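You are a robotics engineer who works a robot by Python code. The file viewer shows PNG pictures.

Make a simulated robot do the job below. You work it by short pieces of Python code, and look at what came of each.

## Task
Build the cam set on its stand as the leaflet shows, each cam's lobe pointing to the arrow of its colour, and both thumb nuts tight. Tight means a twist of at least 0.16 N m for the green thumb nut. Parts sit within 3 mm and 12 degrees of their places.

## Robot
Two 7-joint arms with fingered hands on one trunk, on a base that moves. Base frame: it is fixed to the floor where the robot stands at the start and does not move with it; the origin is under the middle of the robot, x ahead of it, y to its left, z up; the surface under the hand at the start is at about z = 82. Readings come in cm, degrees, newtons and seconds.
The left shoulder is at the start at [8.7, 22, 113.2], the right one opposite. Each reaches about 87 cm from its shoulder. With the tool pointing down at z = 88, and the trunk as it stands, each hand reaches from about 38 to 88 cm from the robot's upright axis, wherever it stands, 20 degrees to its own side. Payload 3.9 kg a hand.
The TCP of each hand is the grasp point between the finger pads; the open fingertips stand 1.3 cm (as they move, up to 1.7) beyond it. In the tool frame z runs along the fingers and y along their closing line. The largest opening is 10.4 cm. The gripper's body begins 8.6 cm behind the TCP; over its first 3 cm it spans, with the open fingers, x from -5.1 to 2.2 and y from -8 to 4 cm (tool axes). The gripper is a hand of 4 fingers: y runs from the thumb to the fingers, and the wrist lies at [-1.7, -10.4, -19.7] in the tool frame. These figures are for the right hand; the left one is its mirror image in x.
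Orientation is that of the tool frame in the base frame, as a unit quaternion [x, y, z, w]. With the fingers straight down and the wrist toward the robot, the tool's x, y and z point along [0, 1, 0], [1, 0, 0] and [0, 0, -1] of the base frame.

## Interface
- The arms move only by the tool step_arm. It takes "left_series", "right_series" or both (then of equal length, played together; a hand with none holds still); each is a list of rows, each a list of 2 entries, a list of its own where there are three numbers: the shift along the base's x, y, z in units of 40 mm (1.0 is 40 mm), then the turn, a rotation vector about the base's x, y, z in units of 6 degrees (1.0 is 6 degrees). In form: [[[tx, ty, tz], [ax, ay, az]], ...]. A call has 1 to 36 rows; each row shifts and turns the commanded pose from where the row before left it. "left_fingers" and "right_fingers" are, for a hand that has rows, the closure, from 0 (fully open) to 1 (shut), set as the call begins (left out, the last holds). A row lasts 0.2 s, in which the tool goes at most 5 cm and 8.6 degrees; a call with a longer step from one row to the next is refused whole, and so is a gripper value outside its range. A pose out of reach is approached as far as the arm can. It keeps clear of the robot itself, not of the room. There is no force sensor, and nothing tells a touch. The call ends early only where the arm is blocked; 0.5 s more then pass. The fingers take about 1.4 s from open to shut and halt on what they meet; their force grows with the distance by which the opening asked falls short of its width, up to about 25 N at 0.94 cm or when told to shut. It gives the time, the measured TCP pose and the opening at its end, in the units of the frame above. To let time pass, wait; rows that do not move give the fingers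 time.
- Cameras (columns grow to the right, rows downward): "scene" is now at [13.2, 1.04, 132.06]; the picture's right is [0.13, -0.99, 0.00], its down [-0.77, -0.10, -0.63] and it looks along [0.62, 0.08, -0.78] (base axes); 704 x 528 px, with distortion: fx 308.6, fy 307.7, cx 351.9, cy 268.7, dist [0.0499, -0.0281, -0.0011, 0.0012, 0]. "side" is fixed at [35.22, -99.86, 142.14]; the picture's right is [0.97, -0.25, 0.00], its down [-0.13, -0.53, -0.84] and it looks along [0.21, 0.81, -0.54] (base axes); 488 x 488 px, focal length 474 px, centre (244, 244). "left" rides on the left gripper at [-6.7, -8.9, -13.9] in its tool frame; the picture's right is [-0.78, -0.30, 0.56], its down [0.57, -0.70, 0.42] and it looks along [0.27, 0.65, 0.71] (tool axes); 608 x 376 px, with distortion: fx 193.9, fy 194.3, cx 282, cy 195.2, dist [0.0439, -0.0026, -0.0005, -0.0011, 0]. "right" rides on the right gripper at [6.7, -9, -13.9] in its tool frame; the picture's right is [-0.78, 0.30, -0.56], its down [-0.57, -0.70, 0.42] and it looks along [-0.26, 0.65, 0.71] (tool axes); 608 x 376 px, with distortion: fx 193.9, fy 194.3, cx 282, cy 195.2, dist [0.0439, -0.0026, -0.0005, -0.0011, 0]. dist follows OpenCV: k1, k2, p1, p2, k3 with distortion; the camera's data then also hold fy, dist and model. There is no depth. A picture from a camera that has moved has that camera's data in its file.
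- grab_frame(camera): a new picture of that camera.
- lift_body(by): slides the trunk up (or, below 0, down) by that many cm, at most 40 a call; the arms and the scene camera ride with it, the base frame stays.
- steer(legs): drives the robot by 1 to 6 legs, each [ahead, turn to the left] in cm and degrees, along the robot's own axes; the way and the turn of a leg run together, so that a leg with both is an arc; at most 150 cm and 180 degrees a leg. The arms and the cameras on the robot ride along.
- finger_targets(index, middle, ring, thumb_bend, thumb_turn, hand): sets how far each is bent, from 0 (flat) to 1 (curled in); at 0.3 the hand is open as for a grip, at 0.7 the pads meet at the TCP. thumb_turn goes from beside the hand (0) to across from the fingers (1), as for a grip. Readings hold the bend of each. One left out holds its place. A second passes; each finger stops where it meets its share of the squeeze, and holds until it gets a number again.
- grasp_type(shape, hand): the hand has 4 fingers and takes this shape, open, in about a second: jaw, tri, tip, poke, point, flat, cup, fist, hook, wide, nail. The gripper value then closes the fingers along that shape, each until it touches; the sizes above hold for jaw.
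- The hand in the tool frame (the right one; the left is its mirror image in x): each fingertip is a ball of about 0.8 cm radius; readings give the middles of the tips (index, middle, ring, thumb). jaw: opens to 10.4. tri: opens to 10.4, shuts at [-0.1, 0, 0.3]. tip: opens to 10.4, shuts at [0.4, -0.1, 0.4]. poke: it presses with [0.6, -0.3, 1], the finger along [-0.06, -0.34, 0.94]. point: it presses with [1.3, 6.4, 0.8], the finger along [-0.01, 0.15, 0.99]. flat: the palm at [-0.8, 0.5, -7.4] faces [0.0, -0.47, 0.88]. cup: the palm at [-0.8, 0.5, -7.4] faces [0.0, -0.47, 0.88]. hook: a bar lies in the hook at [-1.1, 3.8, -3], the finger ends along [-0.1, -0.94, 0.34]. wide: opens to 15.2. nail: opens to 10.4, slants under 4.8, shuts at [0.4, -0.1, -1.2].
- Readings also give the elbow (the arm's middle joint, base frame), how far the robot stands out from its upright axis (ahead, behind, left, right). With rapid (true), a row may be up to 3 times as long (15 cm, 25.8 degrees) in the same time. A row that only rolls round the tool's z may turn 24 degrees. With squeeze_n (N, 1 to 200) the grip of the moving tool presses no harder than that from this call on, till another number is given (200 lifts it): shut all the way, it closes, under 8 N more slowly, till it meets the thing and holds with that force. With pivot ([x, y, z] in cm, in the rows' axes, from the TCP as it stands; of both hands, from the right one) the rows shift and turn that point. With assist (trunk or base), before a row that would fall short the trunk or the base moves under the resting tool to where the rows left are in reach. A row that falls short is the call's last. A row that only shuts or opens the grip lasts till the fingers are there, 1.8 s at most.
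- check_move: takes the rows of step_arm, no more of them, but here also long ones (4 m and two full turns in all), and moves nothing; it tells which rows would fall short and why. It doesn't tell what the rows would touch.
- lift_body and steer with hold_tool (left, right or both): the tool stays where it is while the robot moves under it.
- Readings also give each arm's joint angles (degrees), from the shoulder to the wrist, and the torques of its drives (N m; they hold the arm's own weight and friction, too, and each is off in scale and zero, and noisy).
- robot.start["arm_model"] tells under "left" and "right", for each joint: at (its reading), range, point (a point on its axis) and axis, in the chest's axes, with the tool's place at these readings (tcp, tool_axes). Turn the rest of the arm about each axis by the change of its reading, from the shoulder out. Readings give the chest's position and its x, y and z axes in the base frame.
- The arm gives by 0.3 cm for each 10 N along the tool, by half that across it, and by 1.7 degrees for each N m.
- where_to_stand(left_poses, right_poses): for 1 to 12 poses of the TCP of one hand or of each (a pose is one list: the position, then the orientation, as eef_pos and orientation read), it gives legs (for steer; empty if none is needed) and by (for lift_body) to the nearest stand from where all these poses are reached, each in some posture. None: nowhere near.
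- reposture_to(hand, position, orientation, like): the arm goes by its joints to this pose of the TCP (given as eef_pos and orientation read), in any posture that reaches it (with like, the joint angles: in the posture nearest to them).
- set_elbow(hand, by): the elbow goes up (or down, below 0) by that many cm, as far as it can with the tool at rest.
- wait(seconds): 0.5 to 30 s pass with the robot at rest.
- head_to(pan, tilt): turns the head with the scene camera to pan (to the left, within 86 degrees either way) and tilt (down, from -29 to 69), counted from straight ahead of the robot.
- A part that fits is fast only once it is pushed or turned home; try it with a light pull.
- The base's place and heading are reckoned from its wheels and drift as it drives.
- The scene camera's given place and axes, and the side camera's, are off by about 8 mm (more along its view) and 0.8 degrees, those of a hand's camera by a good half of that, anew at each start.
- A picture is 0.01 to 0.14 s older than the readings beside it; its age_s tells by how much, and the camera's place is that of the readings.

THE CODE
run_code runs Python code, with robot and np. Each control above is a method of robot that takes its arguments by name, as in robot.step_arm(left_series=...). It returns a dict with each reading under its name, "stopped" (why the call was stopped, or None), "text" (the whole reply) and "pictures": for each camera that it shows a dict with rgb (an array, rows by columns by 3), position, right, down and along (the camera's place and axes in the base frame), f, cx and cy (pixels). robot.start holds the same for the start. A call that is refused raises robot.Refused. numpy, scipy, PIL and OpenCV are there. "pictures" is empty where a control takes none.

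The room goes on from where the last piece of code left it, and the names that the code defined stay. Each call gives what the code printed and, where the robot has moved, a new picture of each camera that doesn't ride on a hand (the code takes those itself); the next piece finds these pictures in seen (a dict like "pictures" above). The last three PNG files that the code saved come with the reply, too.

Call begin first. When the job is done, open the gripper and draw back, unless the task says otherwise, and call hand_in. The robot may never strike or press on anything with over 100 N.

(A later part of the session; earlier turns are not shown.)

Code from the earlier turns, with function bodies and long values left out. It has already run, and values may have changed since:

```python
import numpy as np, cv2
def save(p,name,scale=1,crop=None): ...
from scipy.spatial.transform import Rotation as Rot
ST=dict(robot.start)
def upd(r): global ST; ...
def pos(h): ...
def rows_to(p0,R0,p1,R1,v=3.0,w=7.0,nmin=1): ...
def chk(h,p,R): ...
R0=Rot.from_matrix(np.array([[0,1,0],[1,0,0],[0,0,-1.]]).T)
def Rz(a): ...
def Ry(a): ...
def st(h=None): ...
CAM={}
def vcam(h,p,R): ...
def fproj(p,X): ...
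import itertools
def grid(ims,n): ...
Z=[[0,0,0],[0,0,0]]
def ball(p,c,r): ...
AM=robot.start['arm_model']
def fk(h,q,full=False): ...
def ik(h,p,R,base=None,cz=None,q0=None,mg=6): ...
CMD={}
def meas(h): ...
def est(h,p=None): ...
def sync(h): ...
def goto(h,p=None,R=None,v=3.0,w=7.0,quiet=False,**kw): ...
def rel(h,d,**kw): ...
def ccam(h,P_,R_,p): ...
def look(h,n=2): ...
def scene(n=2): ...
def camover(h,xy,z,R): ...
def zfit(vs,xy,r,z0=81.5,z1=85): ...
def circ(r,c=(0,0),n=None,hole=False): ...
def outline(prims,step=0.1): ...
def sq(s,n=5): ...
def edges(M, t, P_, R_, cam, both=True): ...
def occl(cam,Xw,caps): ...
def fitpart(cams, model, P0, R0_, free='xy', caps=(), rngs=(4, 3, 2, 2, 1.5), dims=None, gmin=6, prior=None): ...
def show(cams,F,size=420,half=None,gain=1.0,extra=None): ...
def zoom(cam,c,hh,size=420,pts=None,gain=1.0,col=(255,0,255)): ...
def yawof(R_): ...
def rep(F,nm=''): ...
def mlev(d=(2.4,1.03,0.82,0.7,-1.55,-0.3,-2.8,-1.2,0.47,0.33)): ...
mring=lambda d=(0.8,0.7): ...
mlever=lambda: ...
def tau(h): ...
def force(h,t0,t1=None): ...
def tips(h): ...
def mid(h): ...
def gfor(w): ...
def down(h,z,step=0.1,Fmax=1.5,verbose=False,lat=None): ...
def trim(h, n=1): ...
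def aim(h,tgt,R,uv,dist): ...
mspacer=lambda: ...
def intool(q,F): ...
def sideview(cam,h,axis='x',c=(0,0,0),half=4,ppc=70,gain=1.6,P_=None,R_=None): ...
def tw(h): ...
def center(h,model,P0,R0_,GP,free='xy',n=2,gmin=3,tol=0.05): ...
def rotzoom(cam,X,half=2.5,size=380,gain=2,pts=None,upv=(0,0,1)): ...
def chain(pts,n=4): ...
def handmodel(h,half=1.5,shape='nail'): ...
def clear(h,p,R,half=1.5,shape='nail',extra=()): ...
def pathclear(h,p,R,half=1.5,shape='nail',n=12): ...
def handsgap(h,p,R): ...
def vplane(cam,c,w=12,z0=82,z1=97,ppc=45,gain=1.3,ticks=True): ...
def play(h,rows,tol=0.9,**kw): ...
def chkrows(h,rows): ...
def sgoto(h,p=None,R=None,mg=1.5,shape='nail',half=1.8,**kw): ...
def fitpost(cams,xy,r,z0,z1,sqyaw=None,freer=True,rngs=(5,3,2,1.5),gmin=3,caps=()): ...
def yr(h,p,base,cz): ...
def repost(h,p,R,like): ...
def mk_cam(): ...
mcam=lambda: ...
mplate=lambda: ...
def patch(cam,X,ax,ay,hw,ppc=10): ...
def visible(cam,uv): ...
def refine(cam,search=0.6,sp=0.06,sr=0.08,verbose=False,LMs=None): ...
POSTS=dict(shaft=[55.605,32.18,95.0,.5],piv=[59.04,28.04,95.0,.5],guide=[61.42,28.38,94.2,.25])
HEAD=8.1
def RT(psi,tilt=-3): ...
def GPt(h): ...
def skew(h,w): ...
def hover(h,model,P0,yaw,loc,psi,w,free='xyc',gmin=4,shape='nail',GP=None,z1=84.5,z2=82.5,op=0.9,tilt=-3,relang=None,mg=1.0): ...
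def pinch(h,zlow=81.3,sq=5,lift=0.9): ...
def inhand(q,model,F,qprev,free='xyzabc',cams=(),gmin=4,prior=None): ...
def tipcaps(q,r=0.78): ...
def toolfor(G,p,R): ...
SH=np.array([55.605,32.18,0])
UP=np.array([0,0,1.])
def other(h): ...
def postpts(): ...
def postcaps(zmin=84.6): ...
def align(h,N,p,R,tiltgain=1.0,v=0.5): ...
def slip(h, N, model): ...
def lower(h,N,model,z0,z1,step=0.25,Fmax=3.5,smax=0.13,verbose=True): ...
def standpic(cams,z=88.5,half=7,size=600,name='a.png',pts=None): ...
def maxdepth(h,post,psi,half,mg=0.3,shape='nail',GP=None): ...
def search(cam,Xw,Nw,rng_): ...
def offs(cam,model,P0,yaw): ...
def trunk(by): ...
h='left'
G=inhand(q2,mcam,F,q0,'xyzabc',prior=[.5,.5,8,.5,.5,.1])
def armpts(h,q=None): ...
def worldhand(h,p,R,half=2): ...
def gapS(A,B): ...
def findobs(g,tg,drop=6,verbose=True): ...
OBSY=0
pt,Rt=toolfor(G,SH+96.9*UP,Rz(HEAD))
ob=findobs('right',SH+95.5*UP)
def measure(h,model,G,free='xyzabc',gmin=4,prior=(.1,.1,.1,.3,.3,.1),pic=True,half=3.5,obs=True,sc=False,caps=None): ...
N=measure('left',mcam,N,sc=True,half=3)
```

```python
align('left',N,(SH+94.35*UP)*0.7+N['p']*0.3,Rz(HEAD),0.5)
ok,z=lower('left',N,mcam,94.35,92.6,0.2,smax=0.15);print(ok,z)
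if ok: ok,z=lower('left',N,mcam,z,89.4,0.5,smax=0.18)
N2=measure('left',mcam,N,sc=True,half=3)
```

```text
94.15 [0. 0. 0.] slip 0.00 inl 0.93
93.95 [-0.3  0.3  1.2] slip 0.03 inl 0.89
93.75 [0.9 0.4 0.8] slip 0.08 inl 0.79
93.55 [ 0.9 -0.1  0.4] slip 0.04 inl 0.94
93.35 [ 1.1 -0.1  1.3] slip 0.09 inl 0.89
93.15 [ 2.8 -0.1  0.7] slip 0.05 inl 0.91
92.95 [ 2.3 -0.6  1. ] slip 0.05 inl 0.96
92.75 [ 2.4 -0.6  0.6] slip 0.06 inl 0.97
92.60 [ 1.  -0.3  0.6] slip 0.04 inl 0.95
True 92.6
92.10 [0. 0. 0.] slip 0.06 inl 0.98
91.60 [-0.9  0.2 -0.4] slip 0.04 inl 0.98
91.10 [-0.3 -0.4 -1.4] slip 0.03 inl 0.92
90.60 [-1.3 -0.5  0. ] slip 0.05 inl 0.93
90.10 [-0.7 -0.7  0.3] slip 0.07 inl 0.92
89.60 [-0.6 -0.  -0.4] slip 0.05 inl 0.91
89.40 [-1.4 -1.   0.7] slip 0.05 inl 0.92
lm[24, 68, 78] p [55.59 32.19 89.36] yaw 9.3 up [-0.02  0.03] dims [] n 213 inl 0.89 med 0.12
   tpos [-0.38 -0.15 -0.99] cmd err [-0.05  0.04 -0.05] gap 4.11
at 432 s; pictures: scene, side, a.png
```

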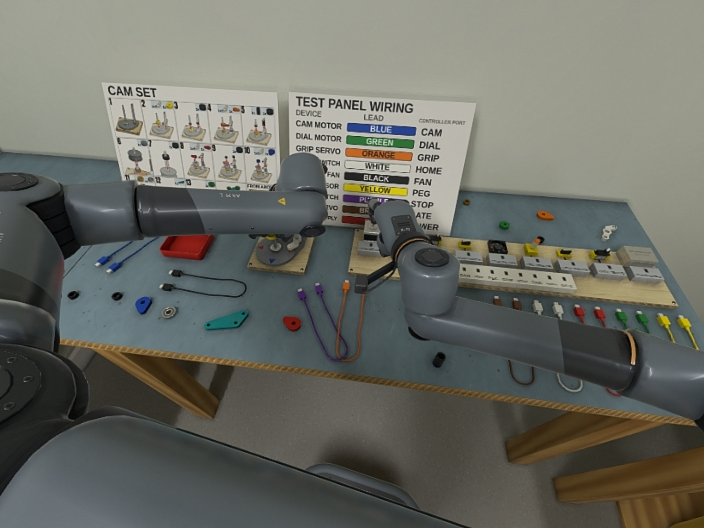

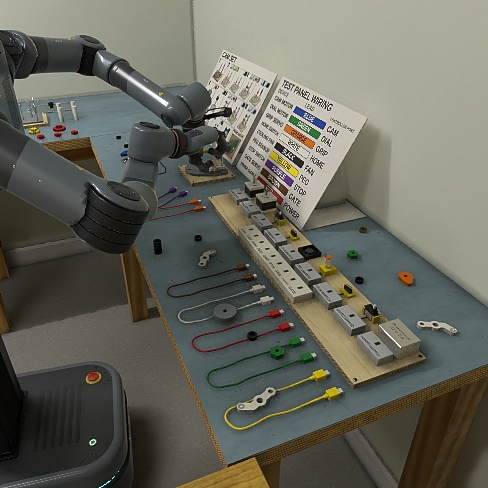

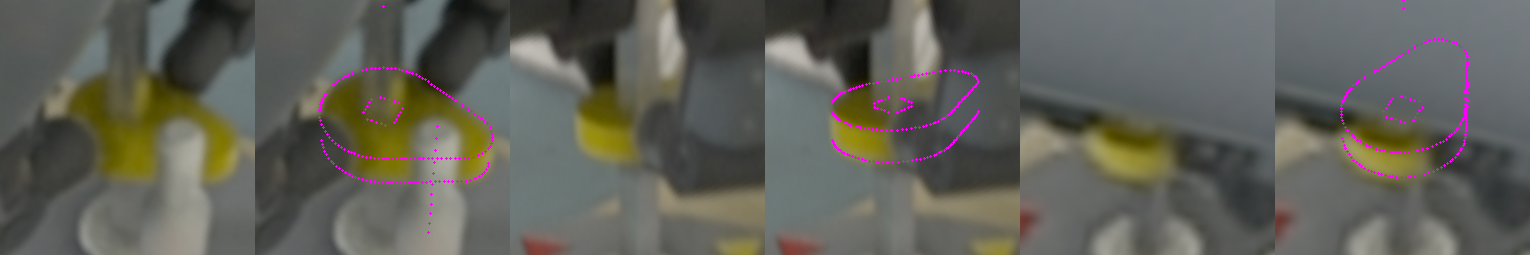

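```python
def release(h,w,up=8):
    play(h,[Z],g=gfor(w+0.8));upd(robot.wait(seconds=0.7));print('open',tw(h));rel(h,[0,0,up],v=1.2)
def seat(model,P0,yaw,free='xyzc',cams=None,gmin=4,extra=True):
    cams=cams or [refine(look('left',3)),refine(look('right',3)),refine(scene(3))]
    cs=[c for c in cams if visible(c,fproj(c,P0))]
    F=fitpart(cs,model,P0,Rz(yaw),free,rngs=(4,3,2,1.5),gmin=gmin,caps=[(np.array([x,y,zz]),r*.9) for x,y,z,r in POSTS.values() for zz in np.arange(z,P0[2]+.6,-0.4)]);rep(F,'seat')
    X,_=edges(F['M'],F['t'],F['p'],F['R'],cs[0])
    save(grid([rotzoom(c,np.array([58,30,P0[2]]),6,500,1.5,pts=F['p']+F['R'].apply(edges(F['M'],F['t'],F['p'],F['R'],c)[0][::3])) for c in cs],len(cs)),'a.png');return F
release('left',2.9,9)
sgoto('left',[50,40,98],RT(10),w=6)
F=seat(mcam,SH+85.35*UP,HEAD)
```

```text
open 5.38
seat p [55.59 32.16 85.42] yaw 8.7 up [0. 0.] dims [] n 481 inl 0.79 med 0.20
at 440 s; pictures: scene, side, a.png
```

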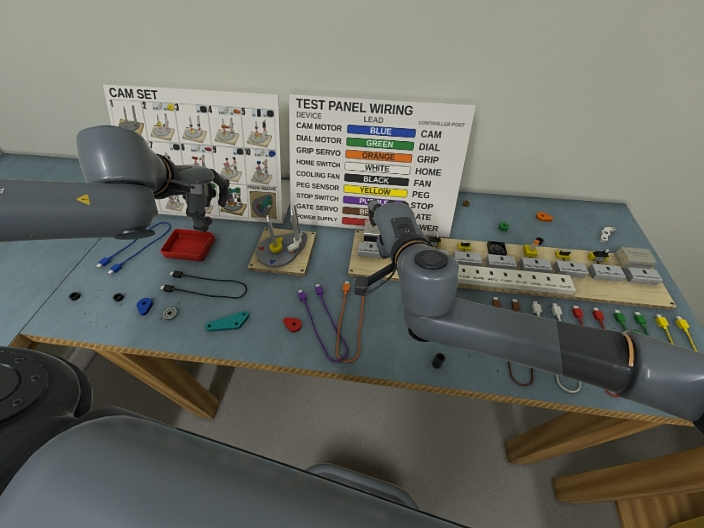

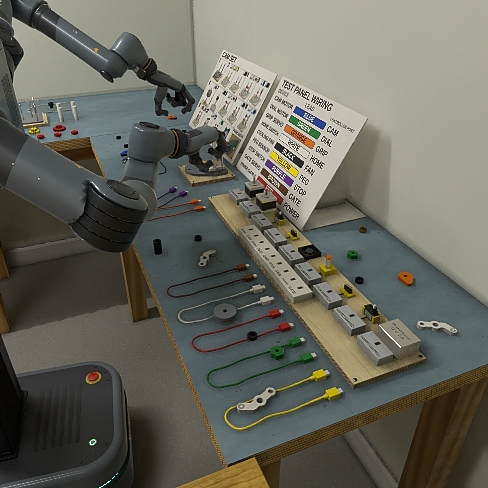

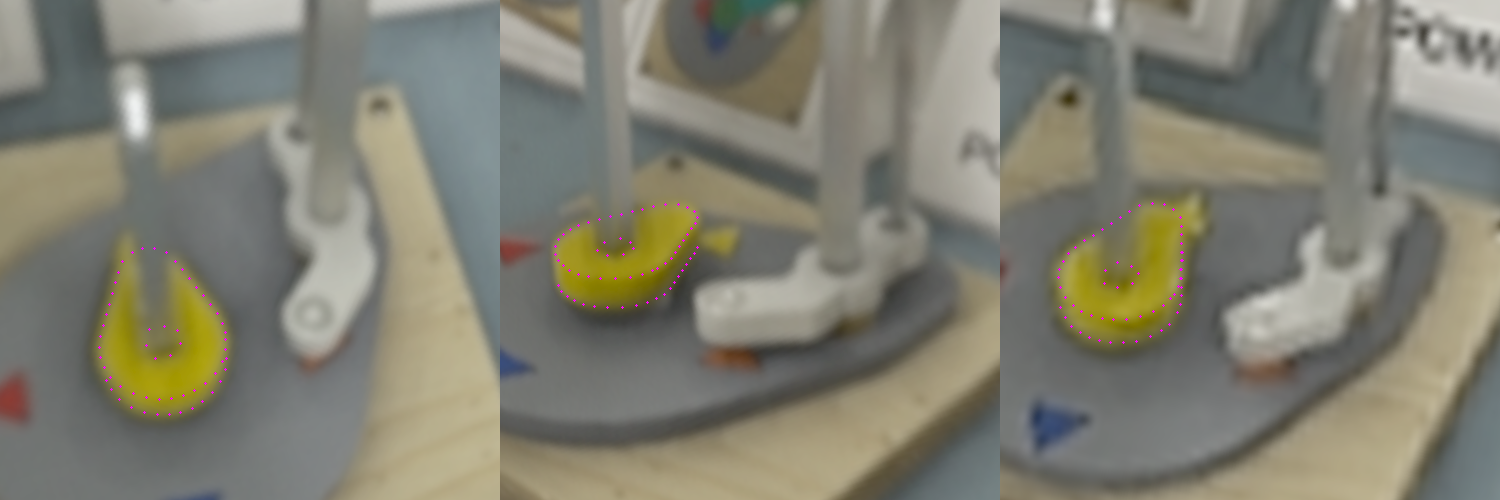

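```python
h='left'
def ringdims(q,F):
    D=fitpart([q],lambda d:(circ(d[0],n=50),d[1],False),F['p'],Rz(0),'xy',caps=tipcaps(q),gmin=3,dims=(0.89,0.8),rngs=(2,1.5));print('ring R,t',D['dims'])
def pickring(h,xy,psi,model=None,w=1.8,top=82.8,**kw):
    model=model or mspacer
    q,F=hover(h,model,[*xy,top],0,(0,0),psi,w,free='xy',gmin=3,**kw);ringdims(q,F)
    q0,q1,q2=pinch(h)
    G=inhand(q2,model,F,q0,'xy',gmin=3);rep(G);print(G['tpos'],q2['tips'][[0,3]].tolist())
    save(grid([zoom(x,(283,226),24,380,gain=2) for x in(q0,q1,q2)]+show([q2],G,380,24,2),4),'a.png');return G,q2
sgoto(h,[36,66,90],RT(0))
G,q2=pickring(h,(32.36,69.3),0);st(h)
```

```text
goto err left [-0.15 -0.3  -0.16] 0.18
hover p [32.19 69.26 82.8 ] yaw 0.0 up [0. 0.] dims [] n 46 inl 0.96 med 0.05
centred [ 0.03 -0.01 -0.  ] p [32.32 69.23 82.8 ] yaw 0.0 up [0. 0.] dims [] n 47 inl 0.96 med 0.08
ring R,t [0.89 0.8 ]
touch [-2.1 -0.6  8.5] z 81.6
tip gap 2.9 3.01
 p [31.97 69.31 83.24] yaw 0.0 up [-0.  0.] dims [] n 33 inl 0.91 med 0.11
[-0.42 -0.37 -1.22] [[-0.72, 1.13, -1.27], [-0.07, -1.81, -1.33]]
left [32.41 69.72 81.98] [0.71 0.71 0.02 0.02] w 1.15 q [-7.0, 109.5, -66.5, 83.9, 50.3, 32.3, 51.0] elb [7.72, 50.53, 126.25]
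base [-0.32, 0.23, 0.2] chest [-0.05, 0.09, 119.35] t 453.7
at 454 s; pictures: scene, side, a.png
```

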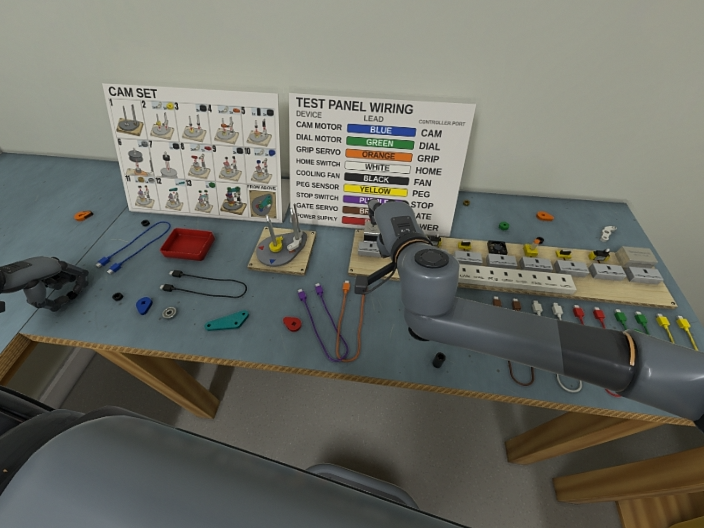

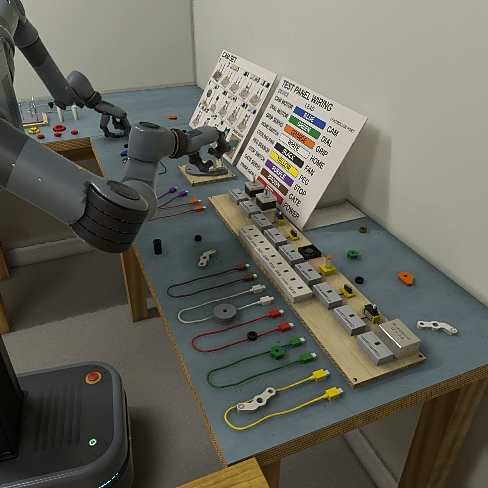

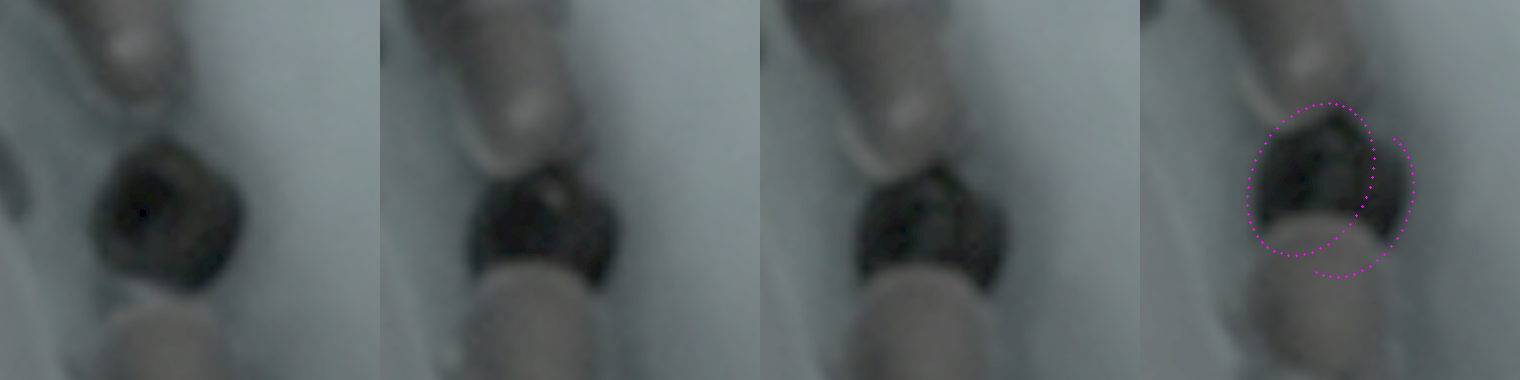

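```python
rel(h,[0,0,3],v=1.2)
for p,psi in [([38,58,86],5),([43,46,86.5],10)]:
    sgoto(h,p,RT(psi),v=1.5);q=look(h);G=inhand(q,mspacer,G,q2,'xy',gmin=3);q2=q;print(tw(h),G['tpos'],G['inl'],ST['left_joint angles'],ST['left_elbow'])
save(zoom(q,(283,226),24,380,gain=2),'a.png')
```

```text
3.01 [-0.4  -0.35 -1.22] 0.9705882352941176 [7.9, 123.2, -62.5, 116.0, 108.8, 7.4, 2.4] [7.99, 47.87, 133.22]
3.01 [-0.39 -0.32 -1.22] 1.0 [-39.6, 146.1, -9.1, 122.3, 165.1, 20.6, -19.5] [19.18, 40.61, 137.92]
at 459 s; pictures: scene, side, a.png
```

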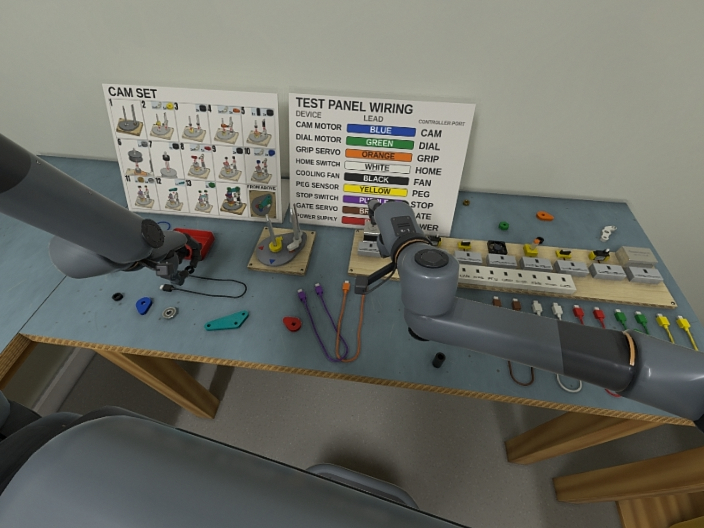

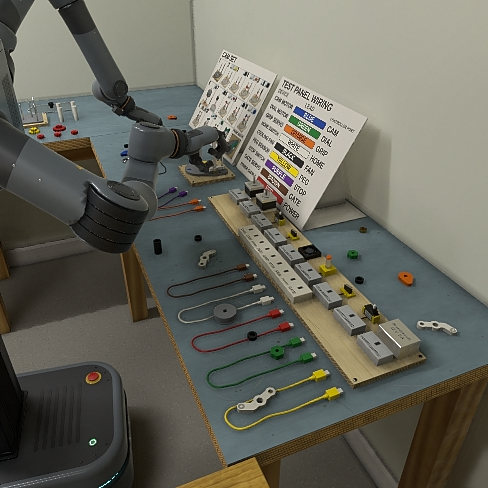

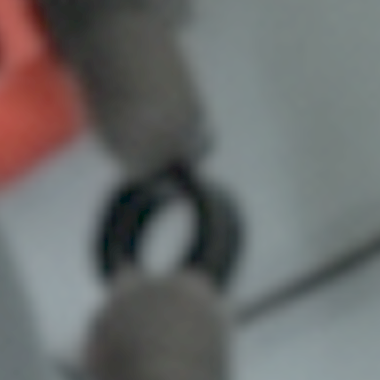

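```python
sgoto(h,[38,58,86.5],RT(5),v=1.0);print(ST['left_joint angles'],ST['left_elbow'])
for i in range(3):
    upd(robot.set_elbow(hand='left',by=-7));print(ST['left_joint angles'],ST['left_elbow'],pos(h)-CMD[h][0],tw(h))
```

```text
[7.1, 124.0, -61.1, 116.3, 110.8, 7.3, 1.3] [8.02, 47.57, 133.68]
[15.1, 123.1, -68.1, 116.2, 110.2, 5.6, -0.4] [7.16, 47.7, 133.04] [ 0.08 -0.   -0.06] 2.98
[15.0, 123.1, -68.0, 116.3, 110.2, 5.6, -0.4] [7.16, 47.7, 133.04] [ 0.06  0.01 -0.05] 2.98
[15.0, 123.1, -68.0, 116.3, 110.2, 5.6, -0.4] [7.16, 47.7, 133.04] [ 0.05  0.02 -0.05] 2.98
at 464 s; pictures: scene, side
```

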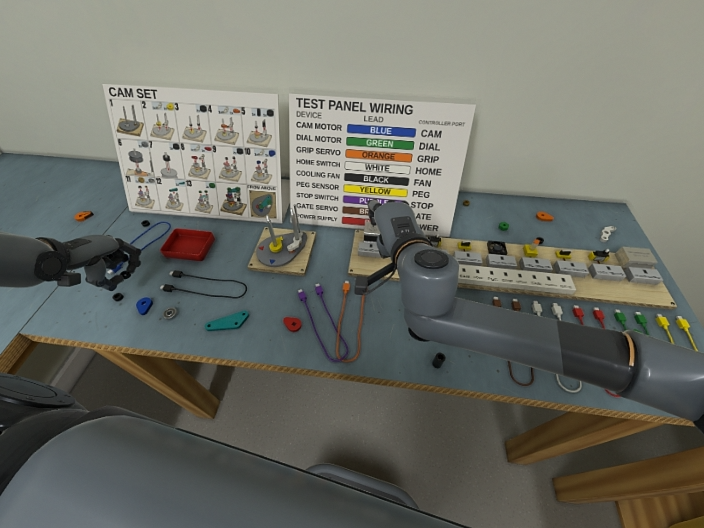

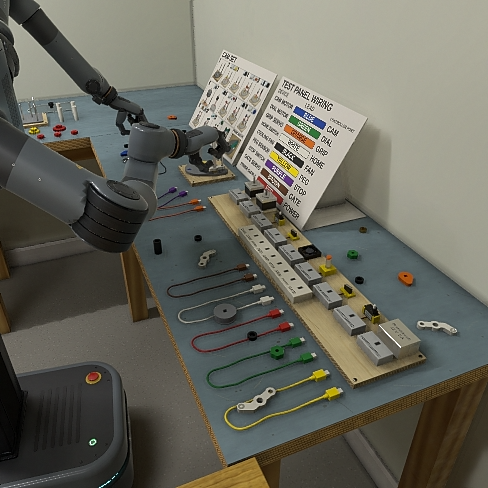

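```python
def jpath(h,q1,n=12):
    q0=np.array(ST[h+'_joint angles'],float);A=np.array(ST['chest axes']).T;c=np.array(ST['chest position']);W=[]
    for s in np.linspace(0,1,n+1):
        P_,R_=fk(h,q0+(np.array(q1)-q0)*s);W.append((A@P_+c,Rot.from_matrix(A@R_)))
    return W
q1,e,el=ik('left',[42,54,97],RT(5),q0=[15,115,-60,116,108,-35,5]);print(q1,e,el)
W=jpath('left',q1,10)
for p,R in W: print(p,(R*R0.inv()).as_euler('ZYX',degrees=True))
rows=[]
for (pa,Ra),(pb,Rb) in zip(W[:-1],W[1:]): rows+=rows_to(pa,Ra,pb,Rb,1.5,5)
print(chkrows('left',rows))
```

```text
[ 16.   136.02 -54.58 124.28 112.3   -4.44   9.72] 0.011502628100933736 [  5.94  44.11 138.7 ]
[38.06 57.98 86.46] [ 4.88 -2.99  0.02]
[38.66 57.67 87.58] [ 4.97 -3.13 -0.13]
[39.22 57.33 88.69] [ 5.02 -3.24 -0.26]
[39.76 56.96 89.78] [ 5.06 -3.32 -0.35]
[40.26 56.56 90.87] [ 5.07 -3.37 -0.41]
[40.73 56.14 91.94] [ 5.06 -3.39 -0.44]
[41.16 55.7  92.99] [ 5.03 -3.37 -0.43]
[41.57 55.23 94.02] [ 4.98 -3.33 -0.39]
[41.94 54.73 95.03] [ 4.92 -3.25 -0.31]
[42.27 54.22 96.02] [ 4.85 -3.13 -0.2 ]
[42.57 53.69 96.99] [ 4.77 -2.99 -0.04]
every row is in reach
at 464 s; pictures: scene, side
```

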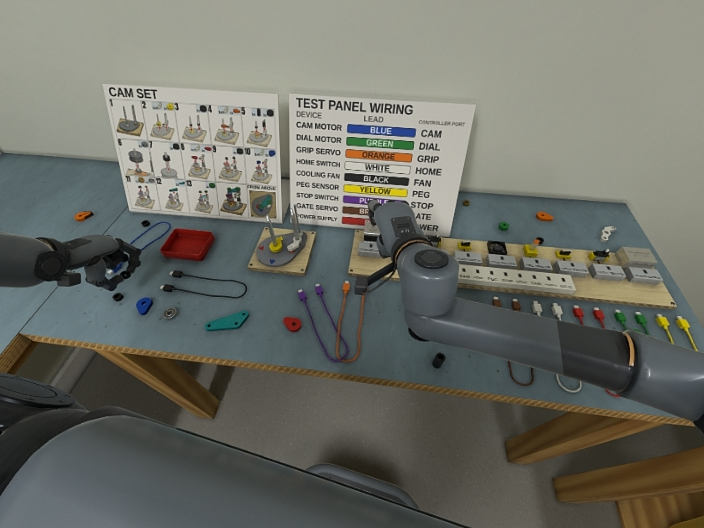

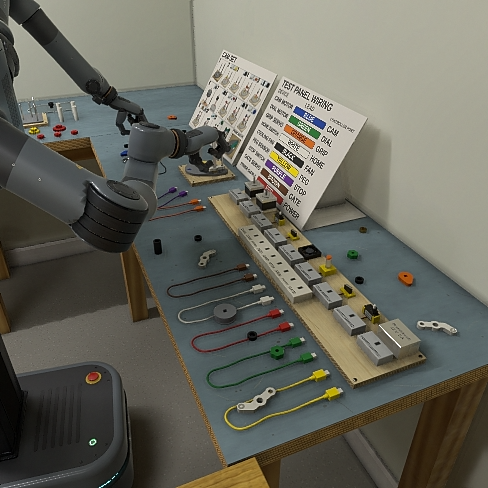

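```python
qa=np.array(ST['left_joint angles']);qb=qa.copy();qb[5]=-22
W=jpath('left',qb,6)
for p,R in W: print(p,(R*R0.inv()).as_euler('ZYX',degrees=True),clear('left',p,R))
```

```text
[38.06 57.98 86.46] [ 4.88 -2.99  0.02] {'leaf': 19.51, 'shaft': 26.56, 'piv': 31.82, 'guide': 32.98, 'low': 86.92}
[36.5  57.84 85.6 ] [ 4.86  1.61 -0.  ] {'leaf': 19.95, 'shaft': 27.05, 'piv': 32.35, 'guide': 33.59, 'low': 86.07}
[34.87 57.69 84.88] [ 4.84  6.21 -0.03] {'leaf': 20.53, 'shaft': 27.6, 'piv': 32.94, 'guide': 34.28, 'low': 85.11}
[33.2  57.53 84.28] [ 4.82 10.81 -0.06] {'leaf': 21.25, 'shaft': 28.1, 'piv': 33.46, 'guide': 34.86, 'low': 84.24}
[31.48 57.38 83.82] [ 4.79 15.41 -0.09] {'leaf': 22.1, 'shaft': 28.67, 'piv': 34.04, 'guide': 35.5, 'low': 83.5}
[29.73 57.22 83.5 ] [ 4.76 20.01 -0.12] {'leaf': 23.07, 'shaft': 29.32, 'piv': 34.69, 'guide': 36.2, 'low': 82.89}
[27.96 57.05 83.33] [ 4.73 24.61 -0.16] {'leaf': 24.16, 'shaft': 30.03, 'piv': 35.41, 'guide': 36.98, 'low': 82.43}
at 464 s; pictures: none, as the robot has not moved
```

```python
goto('left',W[4][0]+[0,0,6],W[4][1],v=1,w=3);print(ST['left_joint angles'],ST['left_elbow'],tw('left'))
if ST['left_joint angles'][5]<-8:
    upd(robot.set_elbow(hand='left',by=-22));print(ST['left_joint angles'],ST['left_elbow'],pos(h)-CMD[h][0],tw(h))
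    sgoto('left',[42,50,90],RT(5),v=1.2,w=4);print(ST['left_joint angles'],ST['left_elbow'],tw('left'))
q=look(h);G=inhand(q,mspacer,G,q2,'xy',gmin=3);q2=q;print(G['tpos'],G['inl'])
```

```text
[37.8, 131.2, -81.5, 120.4, 113.5, -23.8, -5.2] [2.95, 46.34, 134.7] 2.96
[113.5, 146.2, -136.3, 119.0, 80.8, -53.7, -0.3] [-5.44, 46.51, 120.76] [-0.11  0.1  -0.04] 3.08
[106.5, 133.0, -144.9, 125.7, 47.5, -22.8, 40.6] [-0.71, 48.65, 125.16] 2.91
[-0.26 -0.25 -1.21] 1.0
at 471 s; pictures: scene, side
```

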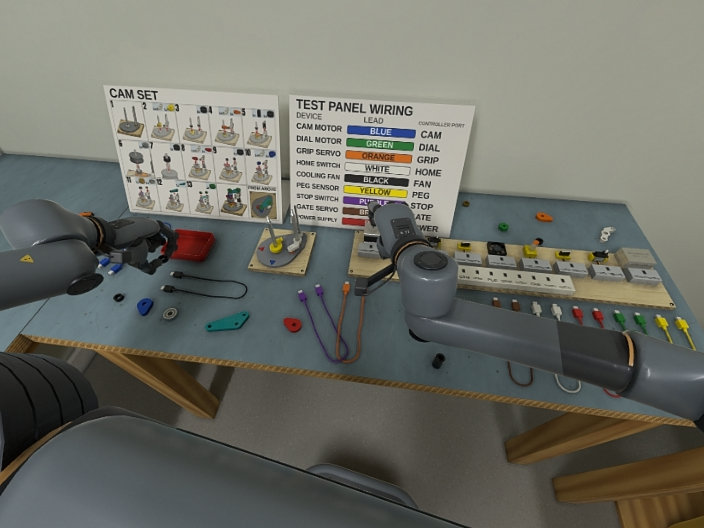

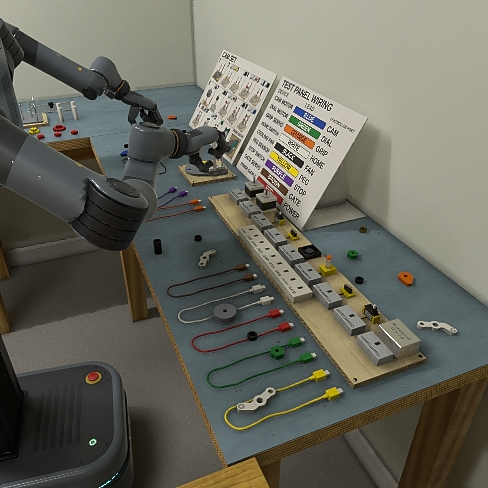

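```python
i0=zoom(q,(283,226),24,380,gain=2)
G['tpos']=np.array([-0.36,-0.3,-1.08])
pt,Rt=toolfor(G,SH+96.9*UP,Rz(10)*G['R'] if False else RT(10)*G['tR']);print(pt)
sgoto(h,[49,41,97],Rt,v=1.5);print(ST['left_joint angles'],ST['left_elbow'],tw('left'))
sgoto(h,pt+[0,0,1],Rt,v=1.2,mg=.5);sgoto(h,pt,Rt,v=1,mg=.3);print(ST['left_joint angles'],ST['left_elbow'],tw('left'))
ob=findobs('right',SH+95.5*UP)
if ob: print(ob[0],vcam('right',*ob)['position']);sgoto('right',*ob,v=2)
N=measure(h,mspacer,G,'xyzab',gmin=3,sc=False,half=2.5)
```

```text
[55.89 32.6  95.84]
[92.9, 119.3, -118.5, 134.1, 45.6, -37.7, 66.6] [5.79, 49.95, 128.12] 2.91
[93.5, 97.7, -117.2, 127.1, 39.6, -43.2, 85.6] [16.16, 49.06, 128.81] 2.97
[(40, -35, 21, np.float64(1.0), 30, np.float64(5.4)), (40, -35, 25, np.float64(1.0), 30, np.float64(9.0)), (30, -35, 21, np.float64(1.0), 27, np.float64(4.2))]
[63.52 19.69 98.14] [ 47.42  14.99 104.36]
lm[58, 41] p [55.56 32.38 96.95] yaw 9.9 up [-0.08  0.07] dims [] n 67 inl 0.96 med 0.16
   tpos [-0.21 -0.3  -1.12] cmd err [-0.02  0.03  0.02] gap 2.97
at 479 s; pictures: scene, side, a.png
```

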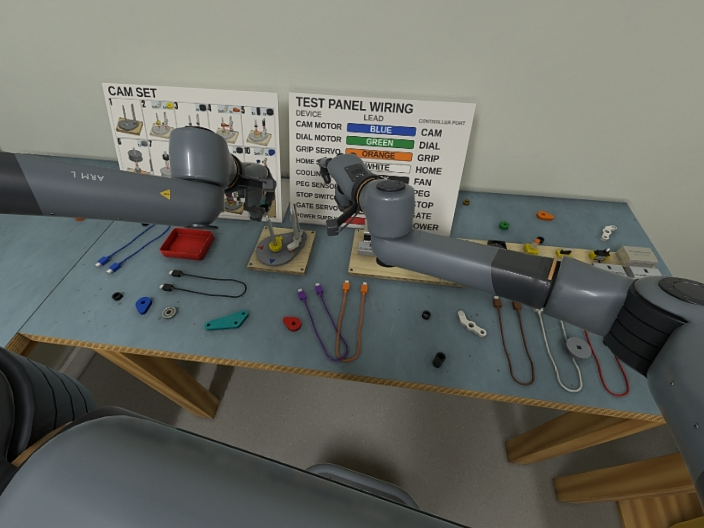

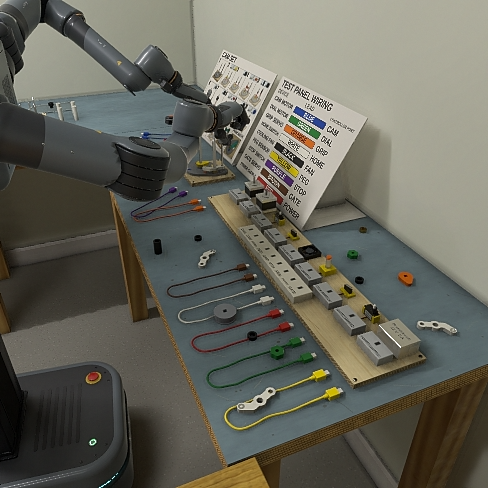

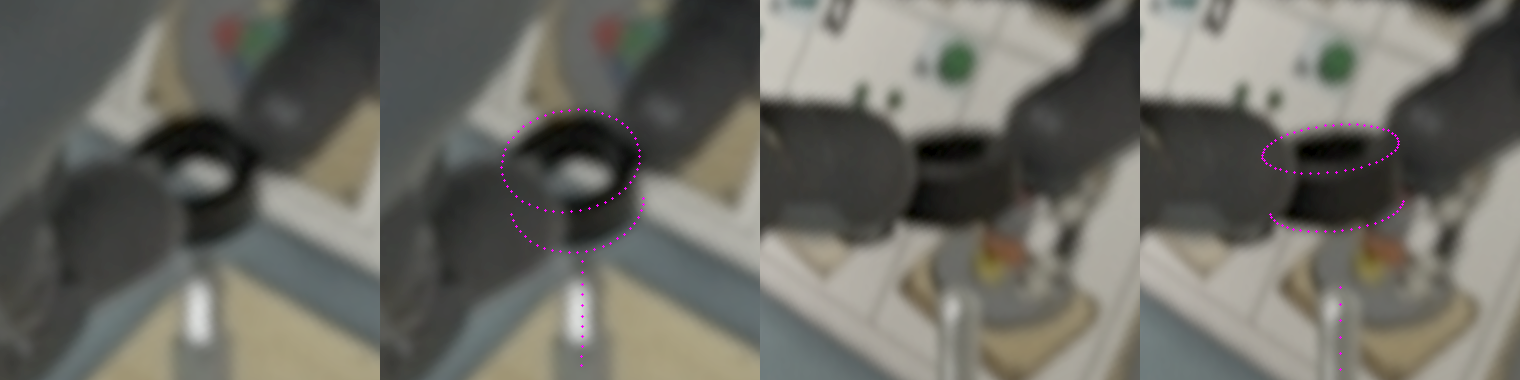

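```python
def insert(h,model,N,P,yaw,zend,t=0.8,free='xyzabc',gmin=4,sc=False,smax=0.2,half=3,tg=0.6,zsh=93.5,Fmax=3.5):
    tR=lambda N:Rz(yaw) if yaw is not None else Rz(yawof(N['R']))
    align(h,N,P+(95.35+t)*UP,tR(N),tg)
    N=measure(h,model,N,free,gmin,sc=sc,pic=False)
    if np.linalg.norm((N['p']-P)[:2])>0.17: 
        align(h,N,P+(95.3+t)*UP,tR(N),0.4);N=measure(h,model,N,free,gmin,sc=sc,pic=False)
    z=95.1+t;align(h,N,P+z*UP,tR(N),0.4)
    ok,z=lower(h,N,model,z,zsh+0.1+t,0.3,smax=smax,verbose=False,Fmax=Fmax)
    N2=measure(h,model,N,free,gmin,sc=sc,half=half)
    if not ok: print('STUCK at',z);return False,N2
    N=N2;align(h,N,(P+z*UP)*0.7+N['p']*0.3,tR(N),0.3)
    ok,z=lower(h,N,model,z,max(zend,92.4),0.22,smax=smax,verbose=False,Fmax=Fmax)
    if ok and z>zend: ok,z=lower(h,N,model,z,zend,0.5,smax=smax,verbose=False,Fmax=Fmax)
    N=measure(h,model,N,free,gmin,sc=sc,half=half);print('ok',ok,'z',z);return ok,N
ok,N=insert(h,mspacer,N,SH,None,89.5,free='xyzab',gmin=3,half=2.5)
```

```text
lm[50, 42] p [55.7  32.24 96.15] yaw 10.3 up [ 0.07 -0.01] dims [] n 62 inl 0.82 med 0.15
   tpos [-0.18 -0.23 -1.13] cmd err [0.   0.05 0.  ] gap 2.9
lm[52, 39] p [55.6  32.15 94.33] yaw 9.8 up [0.01 0.01] dims [] n 54 inl 0.96 med 0.09
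   tpos [-0.16 -0.24 -1.11] cmd err [ 0.02 -0.   -0.05] gap 2.9
lm[45, 42] p [55.49 32.12 89.58] yaw 9.8 up [0.03 0.05] dims [] n 47 inl 0.91 med 0.17
   tpos [-0.23 -0.32 -1.17] cmd err [-0.04  0.03  0.01] gap 2.93
ok True z 89.5
at 493 s; pictures: scene, side, a.png
```

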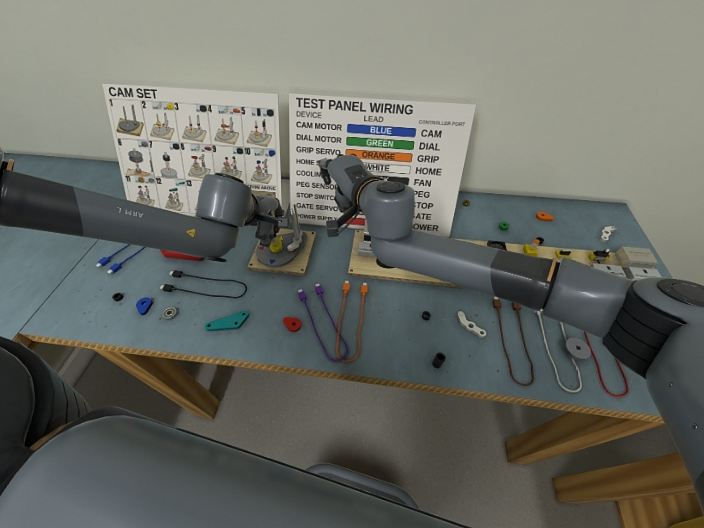

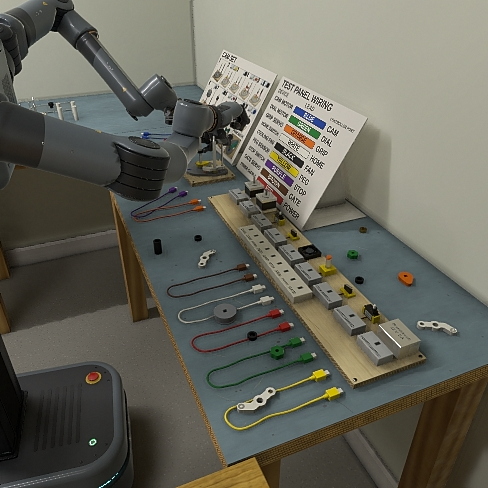

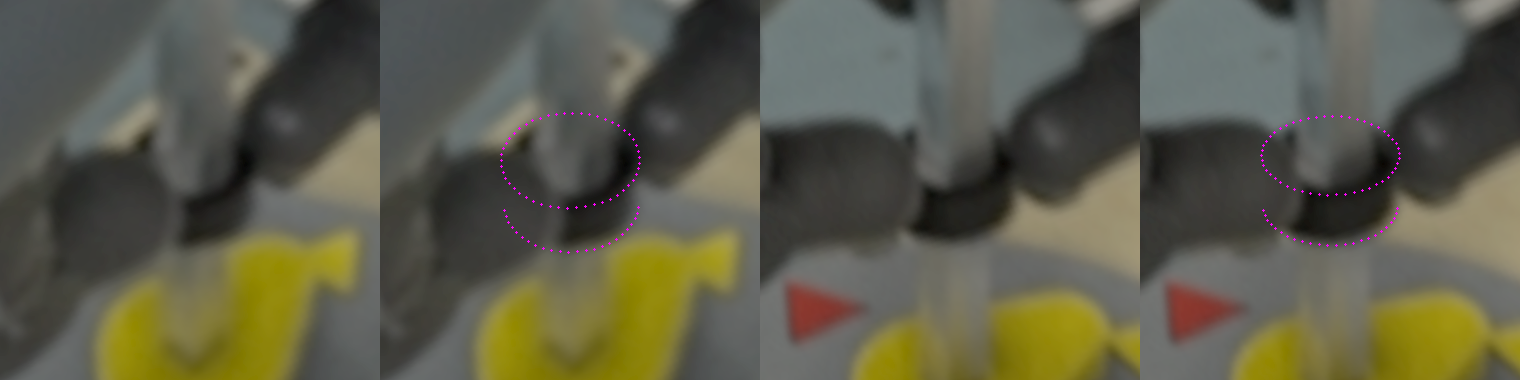

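```python
release(h,1.8,9)
sgoto('left',[48,42,102],RT(0))
F=seat(mspacer,SH+86.2*UP,0,'xyz',gmin=3)
sgoto('right',[56,-8,102],Rz(25)*Ry(-30)*R0);sgoto('right',[52,-30,102],Rz(20)*R0);st('right')
sgoto('left',[45,42,112],R0)
q,e,el=ik('left',[45,42,112],R0,q0=[20,75,10,110,75,-90,20]);print(q,e,el)
repost('left',[45,42,112],R0,q)
```

```text
open 4.27
seat p [55.62 32.24 86.2 ] yaw 0.0 up [0. 0.] dims [] n 124 inl 0.99 med 0.13
right [ 52.13 -30.14 102.03] [ 0.57  0.82  0.   -0.  ] w 2.61 q [72.8, 108.2, -80.0, 132.4, 81.0, -38.9, 29.3] elb [11.16, -49.41, 129.25]
base [-0.32, 0.23, 0.2] chest [-0.07, 0.02, 119.51] t 502.8
[ -3.59  68.16  34.09 130.21  72.76 -93.97  25.25] 0.008185515631885541 [  8.26  49.81 109.62]
left [ 45.18  42.05 112.05] [ 0.71  0.71 -0.   -0.  ] w 2.63 q [-10.2, 71.8, 37.8, 130.4, 75.8, -89.3, 25.8] elb [6.28, 50.35, 111.46]
base [-0.32, 0.23, 0.2] chest [0.12, -0.05, 119.18] t 508.4
at 508 s; pictures: scene, side, a.png
```

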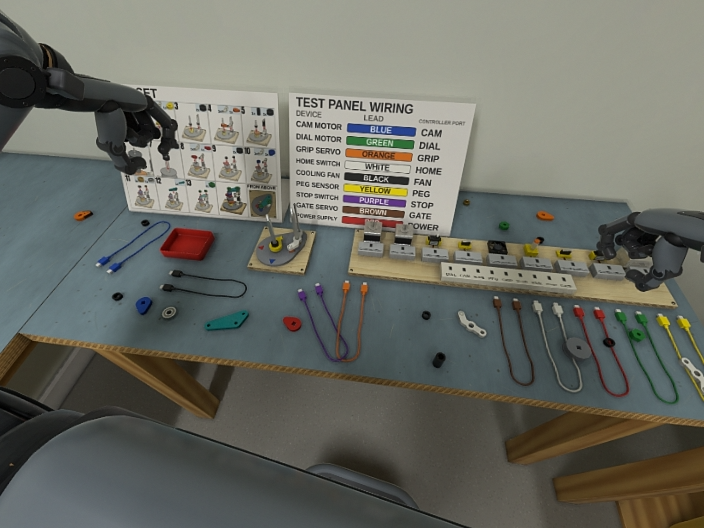

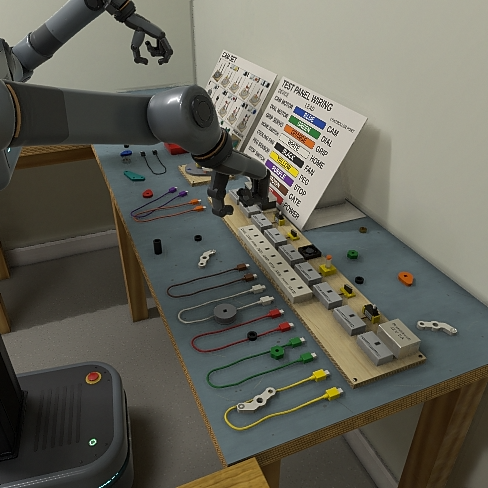

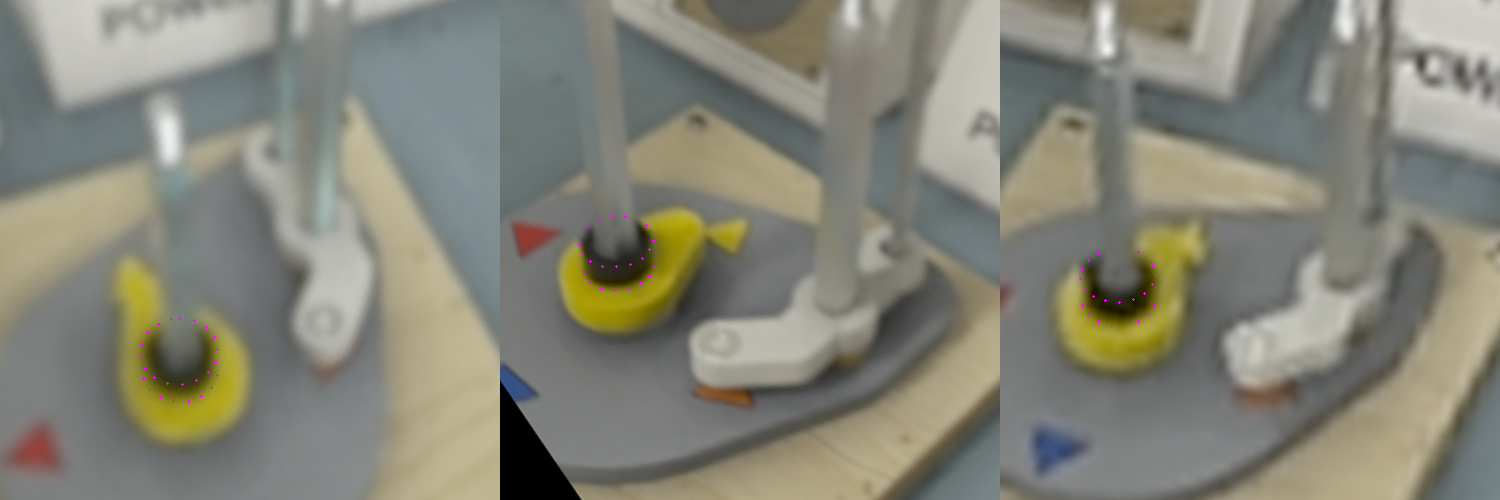

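```python
h='left'
sgoto(h,[46,15,104],RT(-35));sgoto(h,[48,-3,90],RT(-55));st(h)
G,q2=pickring(h,(48.1,-5.0),-55);st(h)
```

```text
Traceback (most recent call last):
  File "code89", line 3, in <module>
    sgoto(h,[46,15,104],RT(-35));sgoto(h,[48,-3,90],RT(-55));st(h)
                                 ~~~~~^^^^^^^^^^^^^^^^^^^^^^
  File "code50", line 10, in sgoto
    if not t.startswith('every'): raise RuntimeError(t)
                                  ^^^^^^^^^^^^^^^^^^^^^
RuntimeError: left hand would fall short: row 5, 6, 7, 8 (row 5: joint 1, 2 at its end (1 is at the shoulder); short by 1.2 cm and 1.0 degrees; another posture of the arm reaches the last pose; with assist the robot looks for a place from which the rows are in reach)
at 511 s; pictures: scene, side
```

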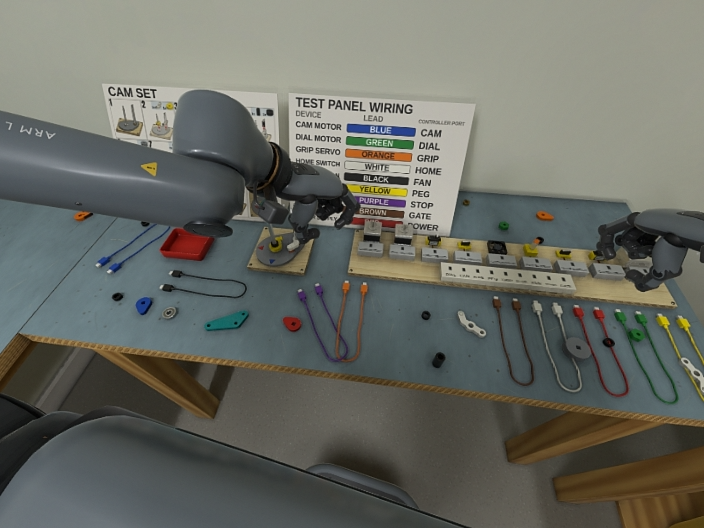

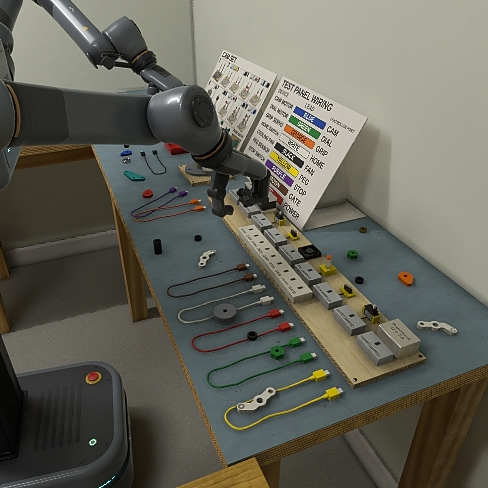

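```python
st(h)
upd(robot.set_elbow(hand='left',by=-18));st(h);print(pos(h)-CMD[h][0])
print(chk(h,[48,-3,90],RT(-55)))
```

```text
left [ 45.87  14.9  103.7 ] [0.89 0.46 0.01 0.02] w 2.63 q [-27.8, 126.1, 28.5, 142.9, 76.8, -27.6, 46.9] elb [13.38, 45.51, 135.53]
base [-0.32, 0.23, 0.2] chest [0.07, 0.12, 119.35] t 511.0
left [ 45.88  14.89 103.69] [0.89 0.46 0.01 0.02] w 2.63 q [-55.7, 120.2, 56.0, 141.4, 74.2, -35.2, 43.7] elb [13.62, 47.19, 131.51]
base [-0.32, 0.23, 0.2] chest [0.07, -0.05, 119.28] t 512.3
[-0.09 -0.09 -0.25]
left hand would fall short: row 2, 3 (row 2: joint 1, 2 at its end (1 is at the shoulder); short by 2.0 cm and 2.0 degrees; another posture of the arm reaches the last pose; with assist the robot looks for a place from which the rows are in reach)
left fingertips at the last pose, as now bent (base frame): [[48.4, -5.0, 91.4], [48.6, -1.8, 94.8], [49.9, -0.4, 95.6], [46.7, -1.0, 91.4]]
at 512 s; pictures: scene, side
```

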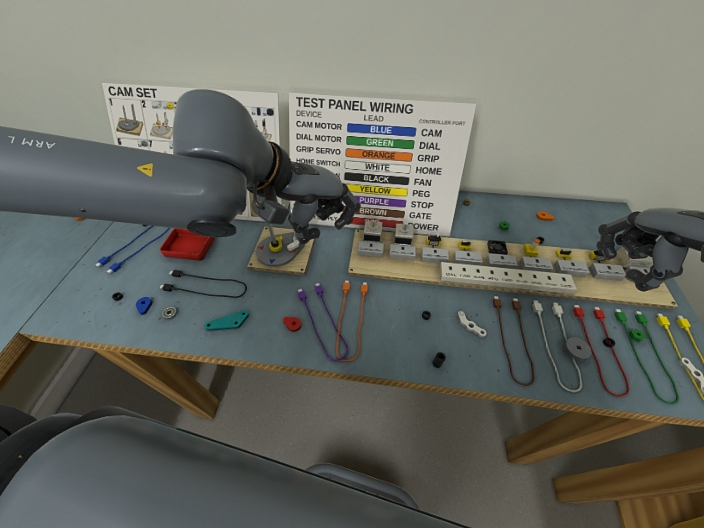

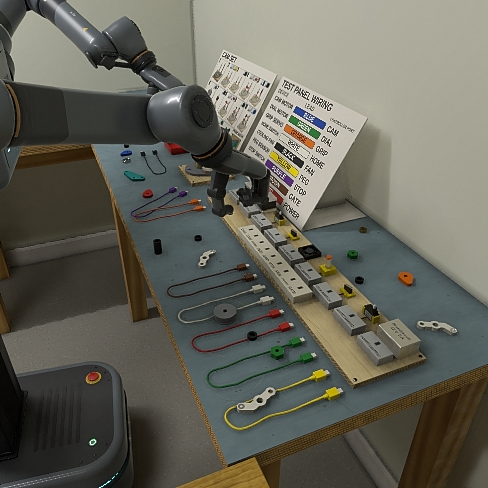

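```python
def qcost(h,q,el):
    rg=np.array(AM[h]['range']);m=np.minimum(q-rg[:,0],rg[:,1]-q)
    return np.sum(np.maximum(0,25-m)**2)/100+max(0,q[5]+45)**2/100+max(0,q[1]-72)**2/60+max(0,98-el[2])**2/30+((q[2]+35)/60)**2+((q[4]-60)/90)**2
def bestq(h,p,R,base=None,cz=None):
    out=[]
    for q0 in itertools.product((10,50,85),(25,60),(-70,-20),(100,),(30,90),(-75,),(40,)):
        q,e,el=ik(h,p,R,base,cz,q0=q0,mg=3)
        if e<0.1: out.append((qcost(h,q,el),q,el))
    out.sort(key=lambda t:t[0]);return out[0] if out else None
def regoto(h,p,R):
    b=bestq(h,p,R);print('best',b);repost(h,p,R,b[1])
print(bestq(h,[48,-5,81.5],RT(-55)),bestq(h,[59,28,93],RT(-100)),bestq(h,[59,28,93],RT(-70)),sep='\n')
regoto(h,[52,2,108],RT(-55))
```

```text
(np.float64(0.24554909755402402), array([ 28.88,  30.91, -57.12, 111.19,  30.96, -58.17,  15.62]), array([23.25, 33.65, 97.59]))
(np.float64(0.3097695743362724), array([ 50.05,  56.83, -36.5 ,  73.77, 109.8 , -90.55, -78.76]), array([ 28.03,  42.31, 112.44]))
(np.float64(0.20496308813408082), array([ 32.97,  59.15, -21.76,  92.4 ,  95.58, -74.92, -47.58]), array([ 22.52,  44.97, 108.69]))
best (np.float64(0.10647193911904795), array([ 46.48,  34.8 , -26.7 , 121.95,  61.1 , -90.02,  13.08]), array([ 30.59,  34.38, 105.56]))
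left [ 52.09   1.92 107.92] [0.95 0.3  0.01 0.02] w 2.63 q [49.6, 44.0, -31.5, 123.8, 66.8, -82.7, 16.7] elb [30.54, 37.64, 108.86]
base [-0.32, 0.23, 0.2] chest [0.0, -0.04, 119.28] t 516.1
at 516 s; pictures: scene, side
```

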